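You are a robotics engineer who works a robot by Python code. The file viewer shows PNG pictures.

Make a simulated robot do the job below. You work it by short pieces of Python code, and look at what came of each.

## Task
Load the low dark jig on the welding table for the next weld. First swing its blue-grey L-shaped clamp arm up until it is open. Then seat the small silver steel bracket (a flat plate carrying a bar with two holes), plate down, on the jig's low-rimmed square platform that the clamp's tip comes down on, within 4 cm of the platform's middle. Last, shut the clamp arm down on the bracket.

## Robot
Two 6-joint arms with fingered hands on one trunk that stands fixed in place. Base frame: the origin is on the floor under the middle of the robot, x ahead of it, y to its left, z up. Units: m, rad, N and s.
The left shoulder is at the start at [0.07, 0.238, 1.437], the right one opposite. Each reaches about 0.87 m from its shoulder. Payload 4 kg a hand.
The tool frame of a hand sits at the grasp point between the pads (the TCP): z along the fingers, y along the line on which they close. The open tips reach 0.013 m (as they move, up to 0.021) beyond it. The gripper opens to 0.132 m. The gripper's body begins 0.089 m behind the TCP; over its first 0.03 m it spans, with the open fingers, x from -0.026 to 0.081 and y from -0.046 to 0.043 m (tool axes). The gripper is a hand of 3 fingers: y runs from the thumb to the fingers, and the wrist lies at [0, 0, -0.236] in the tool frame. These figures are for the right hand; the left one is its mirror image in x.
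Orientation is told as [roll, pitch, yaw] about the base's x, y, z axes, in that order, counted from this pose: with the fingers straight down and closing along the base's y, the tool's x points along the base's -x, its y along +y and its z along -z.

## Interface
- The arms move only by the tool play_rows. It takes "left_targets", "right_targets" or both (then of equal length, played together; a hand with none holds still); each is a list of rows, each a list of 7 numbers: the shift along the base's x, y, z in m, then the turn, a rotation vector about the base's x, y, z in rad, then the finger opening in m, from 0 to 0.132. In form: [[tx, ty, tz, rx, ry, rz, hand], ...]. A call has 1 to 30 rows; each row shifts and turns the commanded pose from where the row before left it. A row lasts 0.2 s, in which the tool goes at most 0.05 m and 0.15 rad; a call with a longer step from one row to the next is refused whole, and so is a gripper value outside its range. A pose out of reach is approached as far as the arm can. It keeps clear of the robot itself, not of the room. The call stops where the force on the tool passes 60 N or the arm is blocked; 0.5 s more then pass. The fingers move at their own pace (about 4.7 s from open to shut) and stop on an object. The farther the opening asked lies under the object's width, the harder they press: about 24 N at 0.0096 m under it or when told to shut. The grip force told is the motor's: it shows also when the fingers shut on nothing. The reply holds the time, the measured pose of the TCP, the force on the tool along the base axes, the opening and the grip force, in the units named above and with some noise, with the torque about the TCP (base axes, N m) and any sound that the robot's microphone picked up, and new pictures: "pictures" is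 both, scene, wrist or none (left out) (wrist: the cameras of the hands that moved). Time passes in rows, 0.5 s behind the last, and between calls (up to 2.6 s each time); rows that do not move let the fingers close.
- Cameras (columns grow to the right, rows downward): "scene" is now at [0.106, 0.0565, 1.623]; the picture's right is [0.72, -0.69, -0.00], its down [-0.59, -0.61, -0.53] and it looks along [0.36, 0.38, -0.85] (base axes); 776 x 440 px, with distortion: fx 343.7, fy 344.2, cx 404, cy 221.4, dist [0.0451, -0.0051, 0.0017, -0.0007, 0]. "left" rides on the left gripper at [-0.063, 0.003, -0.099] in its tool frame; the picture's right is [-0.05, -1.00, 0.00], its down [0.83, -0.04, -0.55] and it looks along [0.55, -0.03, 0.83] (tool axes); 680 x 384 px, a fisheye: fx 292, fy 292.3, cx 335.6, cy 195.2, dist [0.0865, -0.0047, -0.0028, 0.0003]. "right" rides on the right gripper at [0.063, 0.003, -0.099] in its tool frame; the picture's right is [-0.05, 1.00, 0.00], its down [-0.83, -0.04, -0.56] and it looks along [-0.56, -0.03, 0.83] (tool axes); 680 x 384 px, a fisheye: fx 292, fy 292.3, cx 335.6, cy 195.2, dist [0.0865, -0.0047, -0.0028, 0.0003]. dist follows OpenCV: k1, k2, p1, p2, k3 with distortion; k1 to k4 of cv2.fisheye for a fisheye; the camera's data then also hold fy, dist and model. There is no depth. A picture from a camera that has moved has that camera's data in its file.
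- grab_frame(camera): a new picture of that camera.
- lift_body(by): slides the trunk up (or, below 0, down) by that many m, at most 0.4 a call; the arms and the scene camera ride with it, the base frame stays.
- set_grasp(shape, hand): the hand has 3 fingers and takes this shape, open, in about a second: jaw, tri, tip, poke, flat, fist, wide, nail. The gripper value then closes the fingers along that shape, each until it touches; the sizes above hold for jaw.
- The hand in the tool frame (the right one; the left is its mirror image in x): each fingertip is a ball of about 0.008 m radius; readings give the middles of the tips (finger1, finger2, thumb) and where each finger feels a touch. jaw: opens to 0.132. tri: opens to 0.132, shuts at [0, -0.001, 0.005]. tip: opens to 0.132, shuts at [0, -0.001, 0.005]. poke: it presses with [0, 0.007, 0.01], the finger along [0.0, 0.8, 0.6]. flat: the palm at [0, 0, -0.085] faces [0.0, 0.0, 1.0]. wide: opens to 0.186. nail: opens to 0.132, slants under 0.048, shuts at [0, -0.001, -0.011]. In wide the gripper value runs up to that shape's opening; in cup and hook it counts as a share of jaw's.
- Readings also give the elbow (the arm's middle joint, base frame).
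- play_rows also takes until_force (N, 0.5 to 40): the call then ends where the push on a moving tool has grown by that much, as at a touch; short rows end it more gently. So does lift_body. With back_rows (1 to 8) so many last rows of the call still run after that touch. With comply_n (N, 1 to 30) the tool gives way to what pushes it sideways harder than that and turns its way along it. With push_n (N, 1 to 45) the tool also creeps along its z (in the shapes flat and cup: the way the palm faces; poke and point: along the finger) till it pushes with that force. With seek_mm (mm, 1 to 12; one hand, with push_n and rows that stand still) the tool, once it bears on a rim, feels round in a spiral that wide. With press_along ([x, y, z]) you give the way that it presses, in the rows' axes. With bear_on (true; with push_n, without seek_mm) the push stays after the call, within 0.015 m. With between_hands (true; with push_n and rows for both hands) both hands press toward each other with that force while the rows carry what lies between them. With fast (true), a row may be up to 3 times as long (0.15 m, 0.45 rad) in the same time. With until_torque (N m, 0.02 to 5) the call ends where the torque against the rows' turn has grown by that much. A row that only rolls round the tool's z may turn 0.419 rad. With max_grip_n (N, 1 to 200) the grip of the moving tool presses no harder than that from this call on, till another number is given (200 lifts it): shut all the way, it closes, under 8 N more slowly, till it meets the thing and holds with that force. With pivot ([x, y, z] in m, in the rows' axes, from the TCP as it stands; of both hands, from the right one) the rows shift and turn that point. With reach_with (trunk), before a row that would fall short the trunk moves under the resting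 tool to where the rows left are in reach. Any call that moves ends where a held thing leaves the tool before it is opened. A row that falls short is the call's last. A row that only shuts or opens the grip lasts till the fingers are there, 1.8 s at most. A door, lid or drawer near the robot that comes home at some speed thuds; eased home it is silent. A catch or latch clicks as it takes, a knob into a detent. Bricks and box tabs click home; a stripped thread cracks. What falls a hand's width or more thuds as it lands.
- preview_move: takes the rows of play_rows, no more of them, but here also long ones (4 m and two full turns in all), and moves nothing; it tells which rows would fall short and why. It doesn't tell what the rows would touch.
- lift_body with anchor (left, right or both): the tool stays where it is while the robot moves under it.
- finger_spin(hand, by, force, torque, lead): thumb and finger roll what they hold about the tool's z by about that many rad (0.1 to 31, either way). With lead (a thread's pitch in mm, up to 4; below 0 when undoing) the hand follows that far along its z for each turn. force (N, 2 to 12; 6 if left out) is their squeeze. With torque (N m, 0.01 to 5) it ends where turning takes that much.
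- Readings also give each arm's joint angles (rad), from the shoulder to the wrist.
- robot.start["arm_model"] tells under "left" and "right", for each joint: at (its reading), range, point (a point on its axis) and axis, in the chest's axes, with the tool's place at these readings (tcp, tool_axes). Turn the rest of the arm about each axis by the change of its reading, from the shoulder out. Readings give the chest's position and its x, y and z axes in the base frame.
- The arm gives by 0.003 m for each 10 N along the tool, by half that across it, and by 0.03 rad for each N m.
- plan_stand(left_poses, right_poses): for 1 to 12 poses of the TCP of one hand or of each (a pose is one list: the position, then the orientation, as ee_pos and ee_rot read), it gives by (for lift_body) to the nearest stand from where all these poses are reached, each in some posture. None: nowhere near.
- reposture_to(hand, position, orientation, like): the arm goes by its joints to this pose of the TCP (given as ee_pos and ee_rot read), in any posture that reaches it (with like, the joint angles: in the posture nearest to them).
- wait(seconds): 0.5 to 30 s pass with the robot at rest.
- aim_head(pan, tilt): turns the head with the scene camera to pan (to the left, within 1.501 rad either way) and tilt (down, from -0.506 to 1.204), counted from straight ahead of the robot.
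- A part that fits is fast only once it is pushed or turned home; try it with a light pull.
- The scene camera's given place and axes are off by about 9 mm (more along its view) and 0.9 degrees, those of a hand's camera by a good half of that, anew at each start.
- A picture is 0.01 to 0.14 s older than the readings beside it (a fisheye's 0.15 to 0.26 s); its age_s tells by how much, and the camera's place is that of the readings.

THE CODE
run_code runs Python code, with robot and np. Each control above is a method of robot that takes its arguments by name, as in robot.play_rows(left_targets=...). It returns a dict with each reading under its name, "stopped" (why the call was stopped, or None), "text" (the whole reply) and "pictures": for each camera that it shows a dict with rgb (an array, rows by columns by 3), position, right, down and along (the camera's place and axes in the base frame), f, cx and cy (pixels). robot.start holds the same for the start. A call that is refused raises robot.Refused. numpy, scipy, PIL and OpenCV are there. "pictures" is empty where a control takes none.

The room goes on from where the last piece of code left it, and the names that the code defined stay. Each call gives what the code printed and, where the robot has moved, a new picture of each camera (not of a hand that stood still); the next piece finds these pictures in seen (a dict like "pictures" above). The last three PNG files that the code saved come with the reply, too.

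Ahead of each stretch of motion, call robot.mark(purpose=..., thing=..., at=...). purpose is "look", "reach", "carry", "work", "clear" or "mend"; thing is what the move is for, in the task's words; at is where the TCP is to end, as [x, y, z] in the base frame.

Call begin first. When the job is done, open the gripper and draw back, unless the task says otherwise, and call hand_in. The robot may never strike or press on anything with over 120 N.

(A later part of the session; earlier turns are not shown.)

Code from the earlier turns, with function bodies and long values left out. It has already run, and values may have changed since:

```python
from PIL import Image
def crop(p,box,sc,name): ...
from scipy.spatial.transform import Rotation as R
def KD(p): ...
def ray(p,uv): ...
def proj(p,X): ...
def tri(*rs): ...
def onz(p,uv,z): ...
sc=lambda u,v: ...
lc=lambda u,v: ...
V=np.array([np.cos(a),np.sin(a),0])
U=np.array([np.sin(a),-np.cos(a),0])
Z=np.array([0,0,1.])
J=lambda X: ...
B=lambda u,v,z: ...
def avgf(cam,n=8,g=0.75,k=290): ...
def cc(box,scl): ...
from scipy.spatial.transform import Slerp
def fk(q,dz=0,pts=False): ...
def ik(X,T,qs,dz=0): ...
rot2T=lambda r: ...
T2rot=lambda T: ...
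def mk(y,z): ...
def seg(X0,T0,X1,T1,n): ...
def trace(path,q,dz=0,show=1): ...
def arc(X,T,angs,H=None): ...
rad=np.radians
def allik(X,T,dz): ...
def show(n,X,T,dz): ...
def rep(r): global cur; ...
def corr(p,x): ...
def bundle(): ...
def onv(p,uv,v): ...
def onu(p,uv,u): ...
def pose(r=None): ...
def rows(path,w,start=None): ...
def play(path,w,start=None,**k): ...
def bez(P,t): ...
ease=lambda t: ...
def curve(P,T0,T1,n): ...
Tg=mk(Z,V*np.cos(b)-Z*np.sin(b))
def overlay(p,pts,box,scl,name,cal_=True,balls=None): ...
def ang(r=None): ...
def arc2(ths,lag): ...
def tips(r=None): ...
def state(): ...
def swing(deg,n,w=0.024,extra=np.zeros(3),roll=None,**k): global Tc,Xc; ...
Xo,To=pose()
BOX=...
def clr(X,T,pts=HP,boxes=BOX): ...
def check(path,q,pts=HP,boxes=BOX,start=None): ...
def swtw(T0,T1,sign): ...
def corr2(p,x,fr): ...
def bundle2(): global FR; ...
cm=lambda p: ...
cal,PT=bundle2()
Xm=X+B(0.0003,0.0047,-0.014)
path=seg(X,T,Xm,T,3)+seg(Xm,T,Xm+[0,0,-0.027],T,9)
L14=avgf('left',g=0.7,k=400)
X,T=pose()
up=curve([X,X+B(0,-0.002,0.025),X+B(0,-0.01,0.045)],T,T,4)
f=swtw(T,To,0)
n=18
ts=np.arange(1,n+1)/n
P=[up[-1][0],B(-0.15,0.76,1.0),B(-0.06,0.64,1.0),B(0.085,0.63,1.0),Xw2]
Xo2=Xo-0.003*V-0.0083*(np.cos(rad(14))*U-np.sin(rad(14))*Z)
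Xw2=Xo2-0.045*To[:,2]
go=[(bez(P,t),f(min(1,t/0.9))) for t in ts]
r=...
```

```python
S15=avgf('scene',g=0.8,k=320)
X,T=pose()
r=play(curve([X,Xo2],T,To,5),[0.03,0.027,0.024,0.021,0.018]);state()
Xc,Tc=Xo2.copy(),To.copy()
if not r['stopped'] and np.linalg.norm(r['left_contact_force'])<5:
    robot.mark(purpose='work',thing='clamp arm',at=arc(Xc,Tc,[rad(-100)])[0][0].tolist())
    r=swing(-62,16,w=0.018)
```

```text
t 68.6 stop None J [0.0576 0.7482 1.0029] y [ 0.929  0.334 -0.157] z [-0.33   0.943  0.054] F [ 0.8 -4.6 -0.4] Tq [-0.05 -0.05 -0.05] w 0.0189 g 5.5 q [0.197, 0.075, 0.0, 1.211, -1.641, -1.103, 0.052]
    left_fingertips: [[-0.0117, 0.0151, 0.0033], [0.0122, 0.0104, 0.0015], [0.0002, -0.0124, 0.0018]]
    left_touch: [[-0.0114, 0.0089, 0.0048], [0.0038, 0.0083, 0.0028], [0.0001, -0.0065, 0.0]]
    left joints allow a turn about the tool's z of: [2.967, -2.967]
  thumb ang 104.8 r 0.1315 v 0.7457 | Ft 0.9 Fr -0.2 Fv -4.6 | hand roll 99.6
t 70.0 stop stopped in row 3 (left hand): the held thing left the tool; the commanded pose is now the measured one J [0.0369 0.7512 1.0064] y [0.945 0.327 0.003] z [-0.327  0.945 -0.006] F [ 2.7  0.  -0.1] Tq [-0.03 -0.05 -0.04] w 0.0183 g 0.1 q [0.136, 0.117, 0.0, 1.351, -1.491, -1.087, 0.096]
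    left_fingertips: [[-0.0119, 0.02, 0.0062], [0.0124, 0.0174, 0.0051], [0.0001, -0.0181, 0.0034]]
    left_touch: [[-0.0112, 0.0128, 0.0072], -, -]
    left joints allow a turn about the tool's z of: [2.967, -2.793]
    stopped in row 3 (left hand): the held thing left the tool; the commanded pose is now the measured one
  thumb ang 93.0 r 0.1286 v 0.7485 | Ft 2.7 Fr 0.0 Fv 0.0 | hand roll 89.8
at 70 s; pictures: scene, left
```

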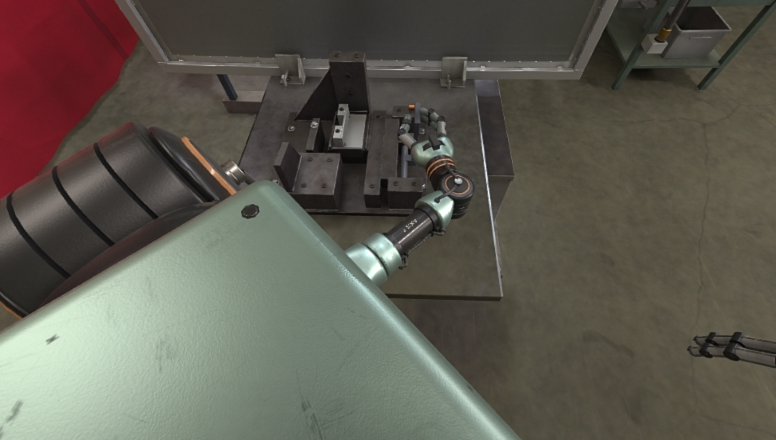

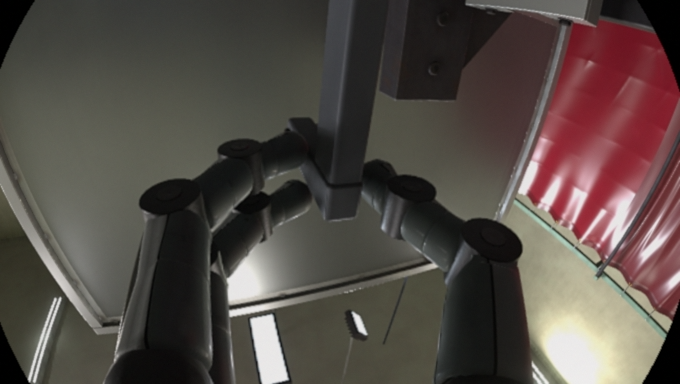

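```python
Xc,Tc=pose()
r=swing(-54,14,w=0.018,extra=B(0,-0.001,0.001))
```

```text
t 73.3 stop None J [-0.0813  0.7489  0.9712] y [0.551 0.337 0.764] z [-0.191  0.942 -0.278] F [-3.1 -1.4 -5.2] Tq [ 0.05 -0.05 -0.02] w 0.0189 g 0.2 q [-0.222, 0.524, 0.0, 1.696, -0.799, -1.03, 0.883]
    left_fingertips: [[-0.0116, 0.0121, 0.0028], [0.0124, 0.0174, 0.0051], [0.0, -0.0229, 0.0049]]
    left_touch: [-, -, [0.001, -0.0159, 0.0029]]
    left joints allow a turn about the tool's z of: [3.84, -2.094]
  thumb ang 34.8 r 0.1301 v 0.7458 | Ft -6.0 Fr -0.4 Fv -1.4 | hand roll 35.8
at 74 s; pictures: scene, left
```

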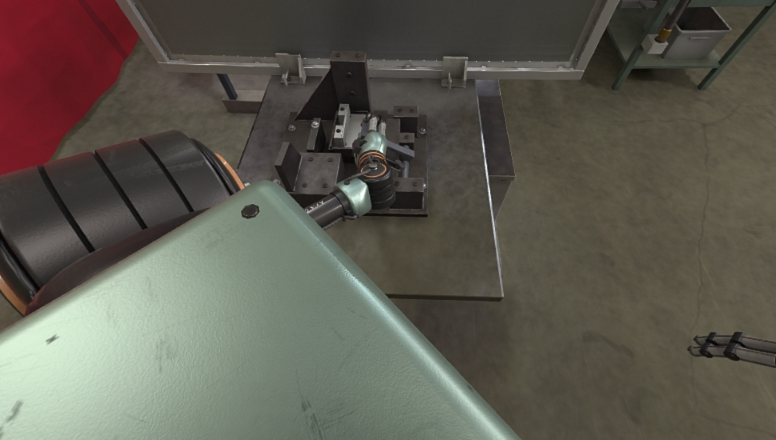

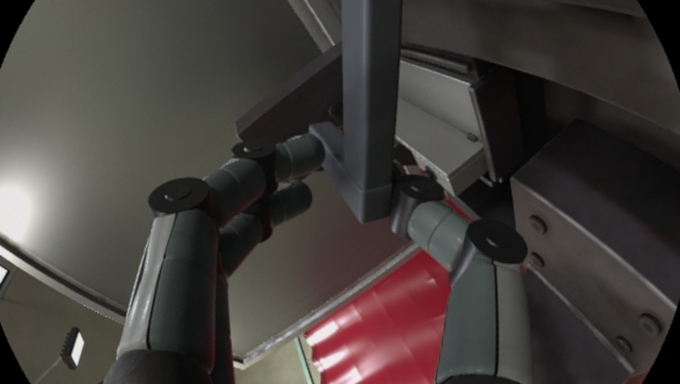

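```python
print(J(Xc))
Xe=B(-0.1140,0.7530,0.936);Te=R.from_rotvec(V*rad(3)).as_matrix()@Tg
n=13;ts=np.arange(1,n+1)/n;sl=Slerp([0,1],R.from_matrix([Tc,Te]))
mid=(Xc+Xe)/2+B(-0.004,0,0.003)
e2=lambda t:1.3*t-0.3*t*t
path=[(bez([Xc,mid,Xe],e2(t)),sl(min(1,e2(t))).as_matrix()) for t in ts]
Xe2=Xe+B(-0.0015,-0.002,-0.014)
path+=seg(Xe,Te,Xe2,Te,6)
r=play(path,0.022,start=(Xc,Tc));state();print(tips());Xc,Tc=path[-1]
```

```text
[-0.0781  0.7502  0.9742]
t 77.7 stop None J [-0.1191  0.7492  0.9093] y [0.046 0.36  0.932] z [-0.018  0.933 -0.359] F [  1.4  -2.3 -30.7] Tq [ 0.28 -0.06  0.05] w 0.0242 g 0.1 q [-0.374, 0.661, 0.0, 1.595, -0.759, -0.757, 1.662]
    left_fingertips: [[-0.0128, 0.0197, 0.0052], [0.012, 0.0196, 0.0052], [-0.0001, -0.0245, 0.005]]
    left_touch: [-, -, [0.0011, -0.0185, 0.0007]]
    left joints allow a turn about the tool's z of: [4.538, -1.222]
    heard: click
  thumb ang 2.9 r 0.1324 v 0.7451 | Ft -30.6 Fr -2.9 Fv -2.3 | hand roll 2.8
[[-0.1055  0.7612  0.9252]
 [-0.1303  0.7611  0.9263]
 [-0.1202  0.7451  0.8847]]
at 78 s; pictures: scene, left
```

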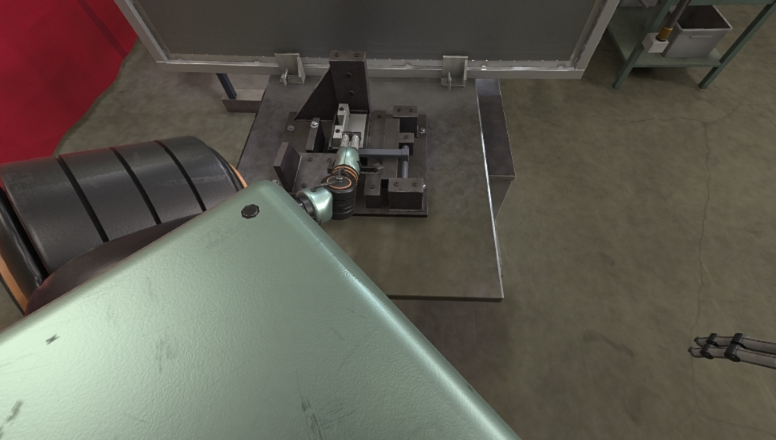

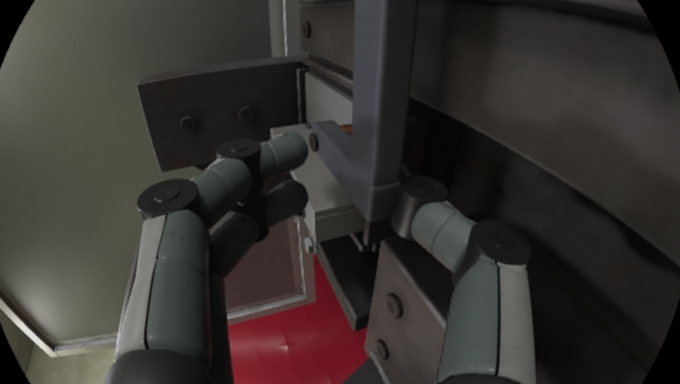

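```python
Xu=B(-0.118,0.7485,0.8985)
r=play(seg(Xc,Tc,Xu,Tg,7),np.linspace(0.025,0.038,7),start=(Xc,Tc));print(tips())
if 'left_touch' not in r['text'] and not r['stopped']:
    L16=avgf('left',g=0.7,k=420);r16=cur
    X,T=pose();Xa=X-0.05*Tg[:,2];Xf=B(-0.03,0.60,1.02)
    robot.mark(purpose='clear',thing='clamp arm',at=Xf.tolist())
    Tf=mk(Z,V*np.cos(rad(28))-Z*np.sin(rad(28)))
    path=seg(X,T,Xa,T,3)+curve([Xa,B(-0.11,0.64,0.96),Xf],T,Tf,10)
    pv=robot.preview_move(left_targets=rows(path,0.04))['text'];print(pv)
    if 'every row' in pv: r=play(path,[0.038]*6+[0.06]*7)
```

```text
t 79.6 stop None J [-0.1152  0.7517  0.9009] y [0.006 0.336 0.942] z [ 0.004  0.942 -0.336] F [-1.6  1.1 -2.9] Tq [ 0.01  0.02 -0.02] w 0.0327 g 0.1 q [-0.347, 0.628, 0.0, 1.524, -0.853, -0.695, 1.765]
    left_fingertips: [[-0.0114, 0.0269, 0.0052], [0.0122, 0.0266, 0.0055], [-0.0005, -0.0174, 0.0009]]
    left_touch: [-, -, [-0.0002, -0.0105, -0.0016]]
    left joints allow a turn about the tool's z of: [4.712, -1.222]
[[-0.1036  0.7655  0.9244]
 [-0.1272  0.7659  0.9242]
 [-0.1148  0.7467  0.8842]]
at 80 s; pictures: scene, left
```

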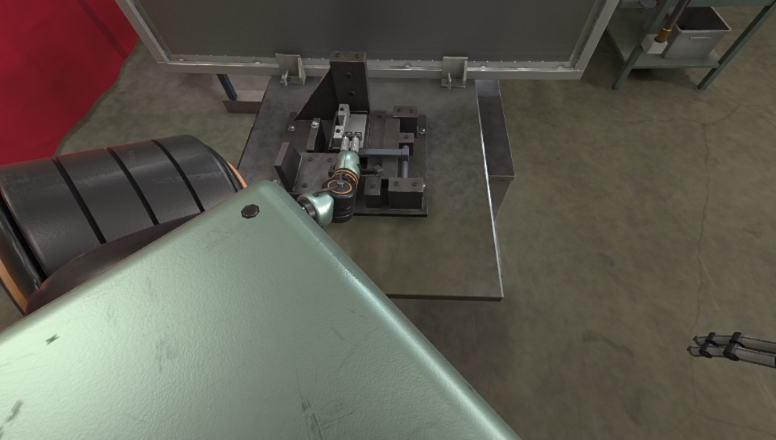

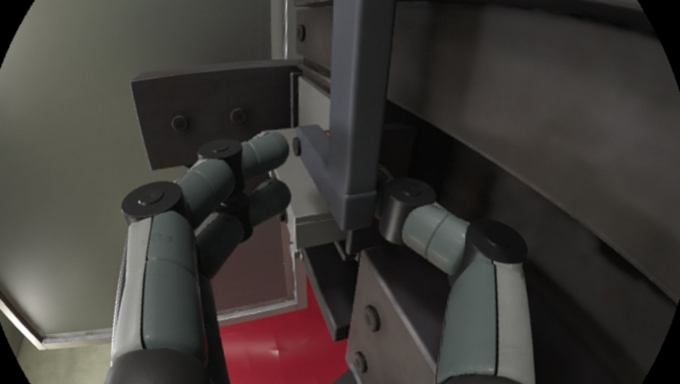

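```python
X,T=pose();Xf=B(-0.01,0.62,1.0)
X1_=X+B(0,-0.002,-0.004);Xa=X+B(0,-0.04,-0.002)
Tf=mk(Z,V*np.cos(rad(28))-Z*np.sin(rad(28)))
path=[(X1_,T)]+seg(X1_,T,Xa,T,4)+curve([Xa,B(-0.118,0.67,0.94),B(-0.08,0.64,0.99),Xf],T,Tf,11)
pv=robot.preview_move(left_targets=rows(path,0.04))['text'];print(pv)
robot.mark(purpose='clear',thing='clamp arm',at=Xf.tolist())
if 'every row' in pv: r=play(path,[0.044]*9+[0.07]*7)
L17=avgf('left',g=0.8,k=380);S17=avgf('scene',g=0.8,k=320)
Image.fromarray(L17['rgb']).crop((270,0,470,250)).resize((1000,1250),Image.BICUBIC).rotate(-90,expand=True).save('a.png')
crop(S17,(305,85,435,195),9,'b.png')
```

```text
every row is in reach
left fingertips at the last pose, as now bent (base frame): [[0.451, 0.444, 1.019], [0.435, 0.462, 1.018], [0.425, 0.435, 0.982]]
t 83.4 stop None J [-0.0115  0.6159  0.996 ] y [-0.     0.477  0.879] z [-0.005  0.879 -0.477] F [-0.1 -0.6 -0.3] Tq [ 0.04 -0.01  0.01] w 0.0698 g 0.1 q [-0.438, 0.353, 0.0, 2.192, -0.611, -1.148, 1.126]
    left_fingertips: [[-0.0124, 0.0429, 0.005], [0.012, 0.0433, 0.0063], [0.0, -0.0443, 0.0034]]
    left joints allow a turn about the tool's z of: [4.014, -1.745]
at 83 s; pictures: scene, left, a.png, b.png
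```

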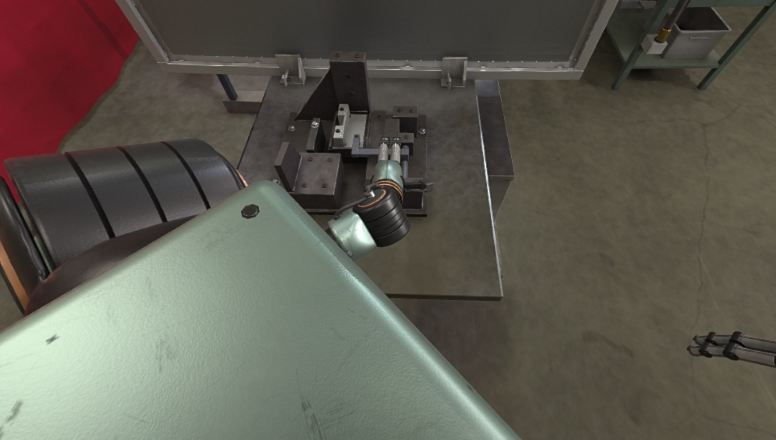

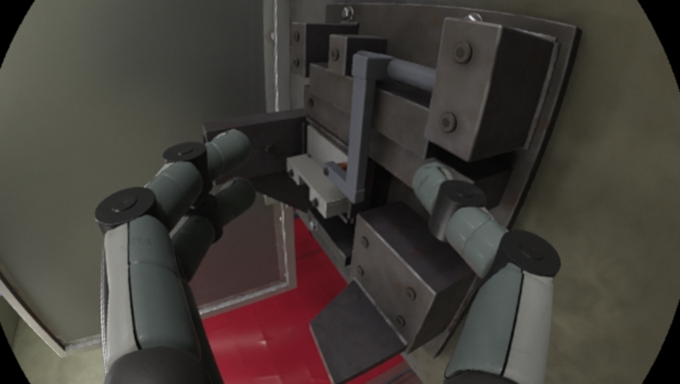

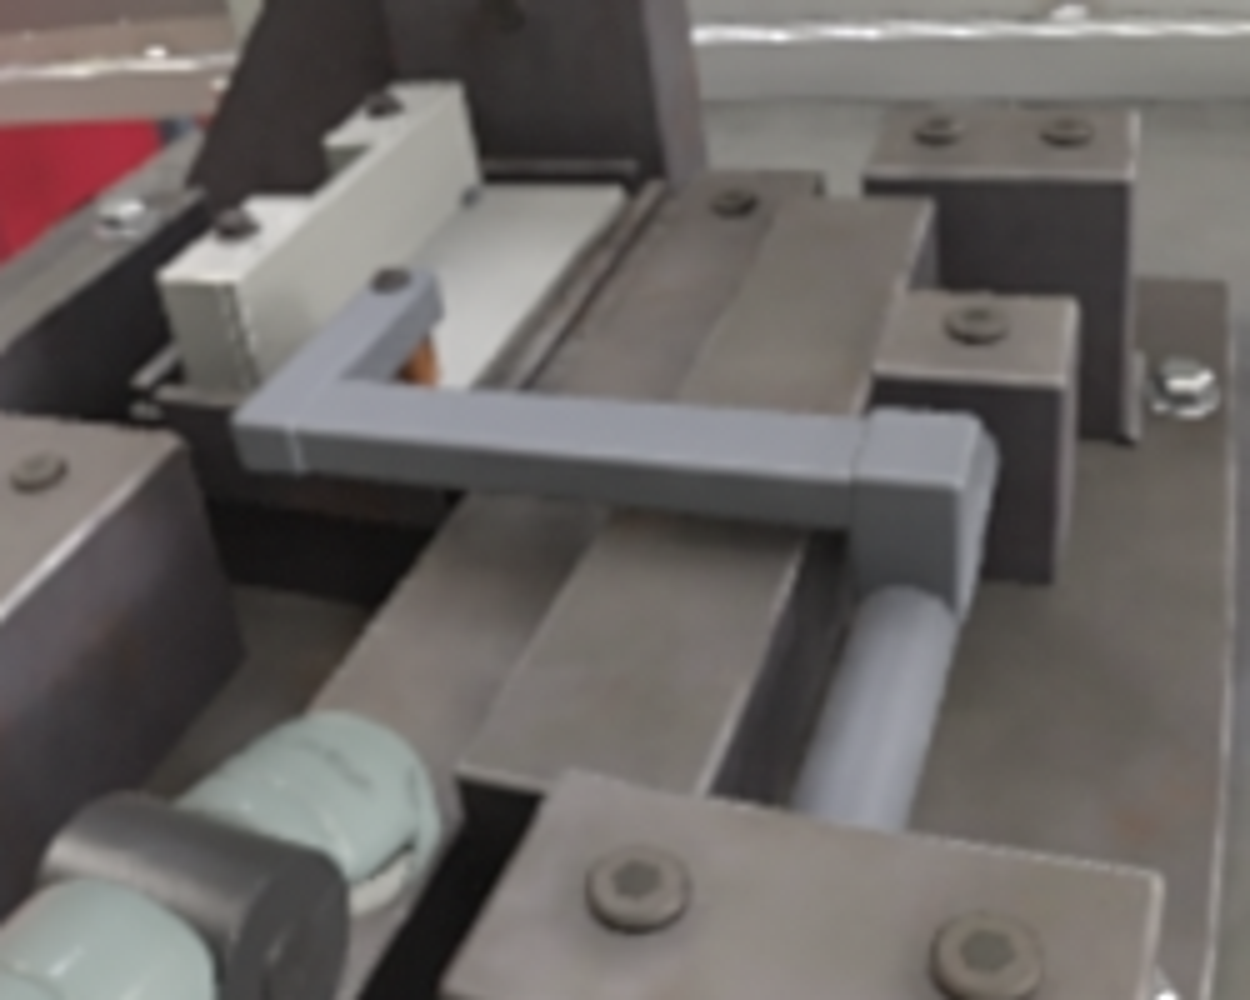

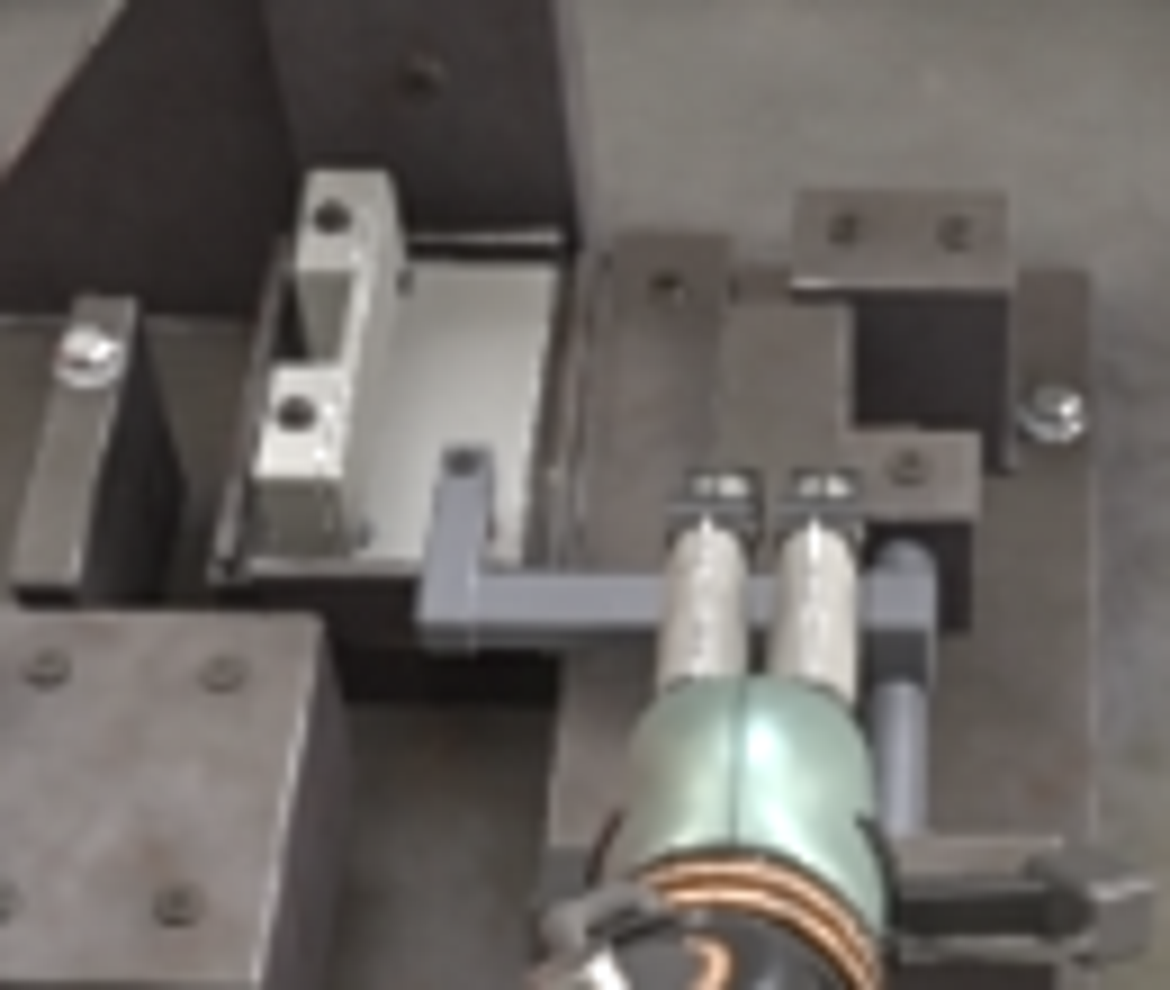

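```python
b17=cc((305,85),9);a17=lambda u,v:cc((270,0),5)(v,1249-u)
g=lambda l,s_:J(tri(ray(corr(L17,cal),a17(*l)),ray(corr(S17,cal),b17(*s_)))[0])
c1=g((158,277),(252,475));c2_=g((626,186),(558,264));print(c1,c2_,'tip',g((390,277),(462,460)),'was',J(PT['tip']))
print('offset',(c1+c2_)[:2]/2-[-0.1424,0.8432])
```

```text
[-0.1766  0.7758  0.9134] [-0.1034  0.9032  0.8825] tip [-0.1177  0.7877  0.9098] was [-0.1179  0.7894  0.9043]
offset [ 0.0024 -0.0037]
at 83 s; pictures: none, as the robot has not moved
```

Request:
hand_in()

```text
Handed in.
```

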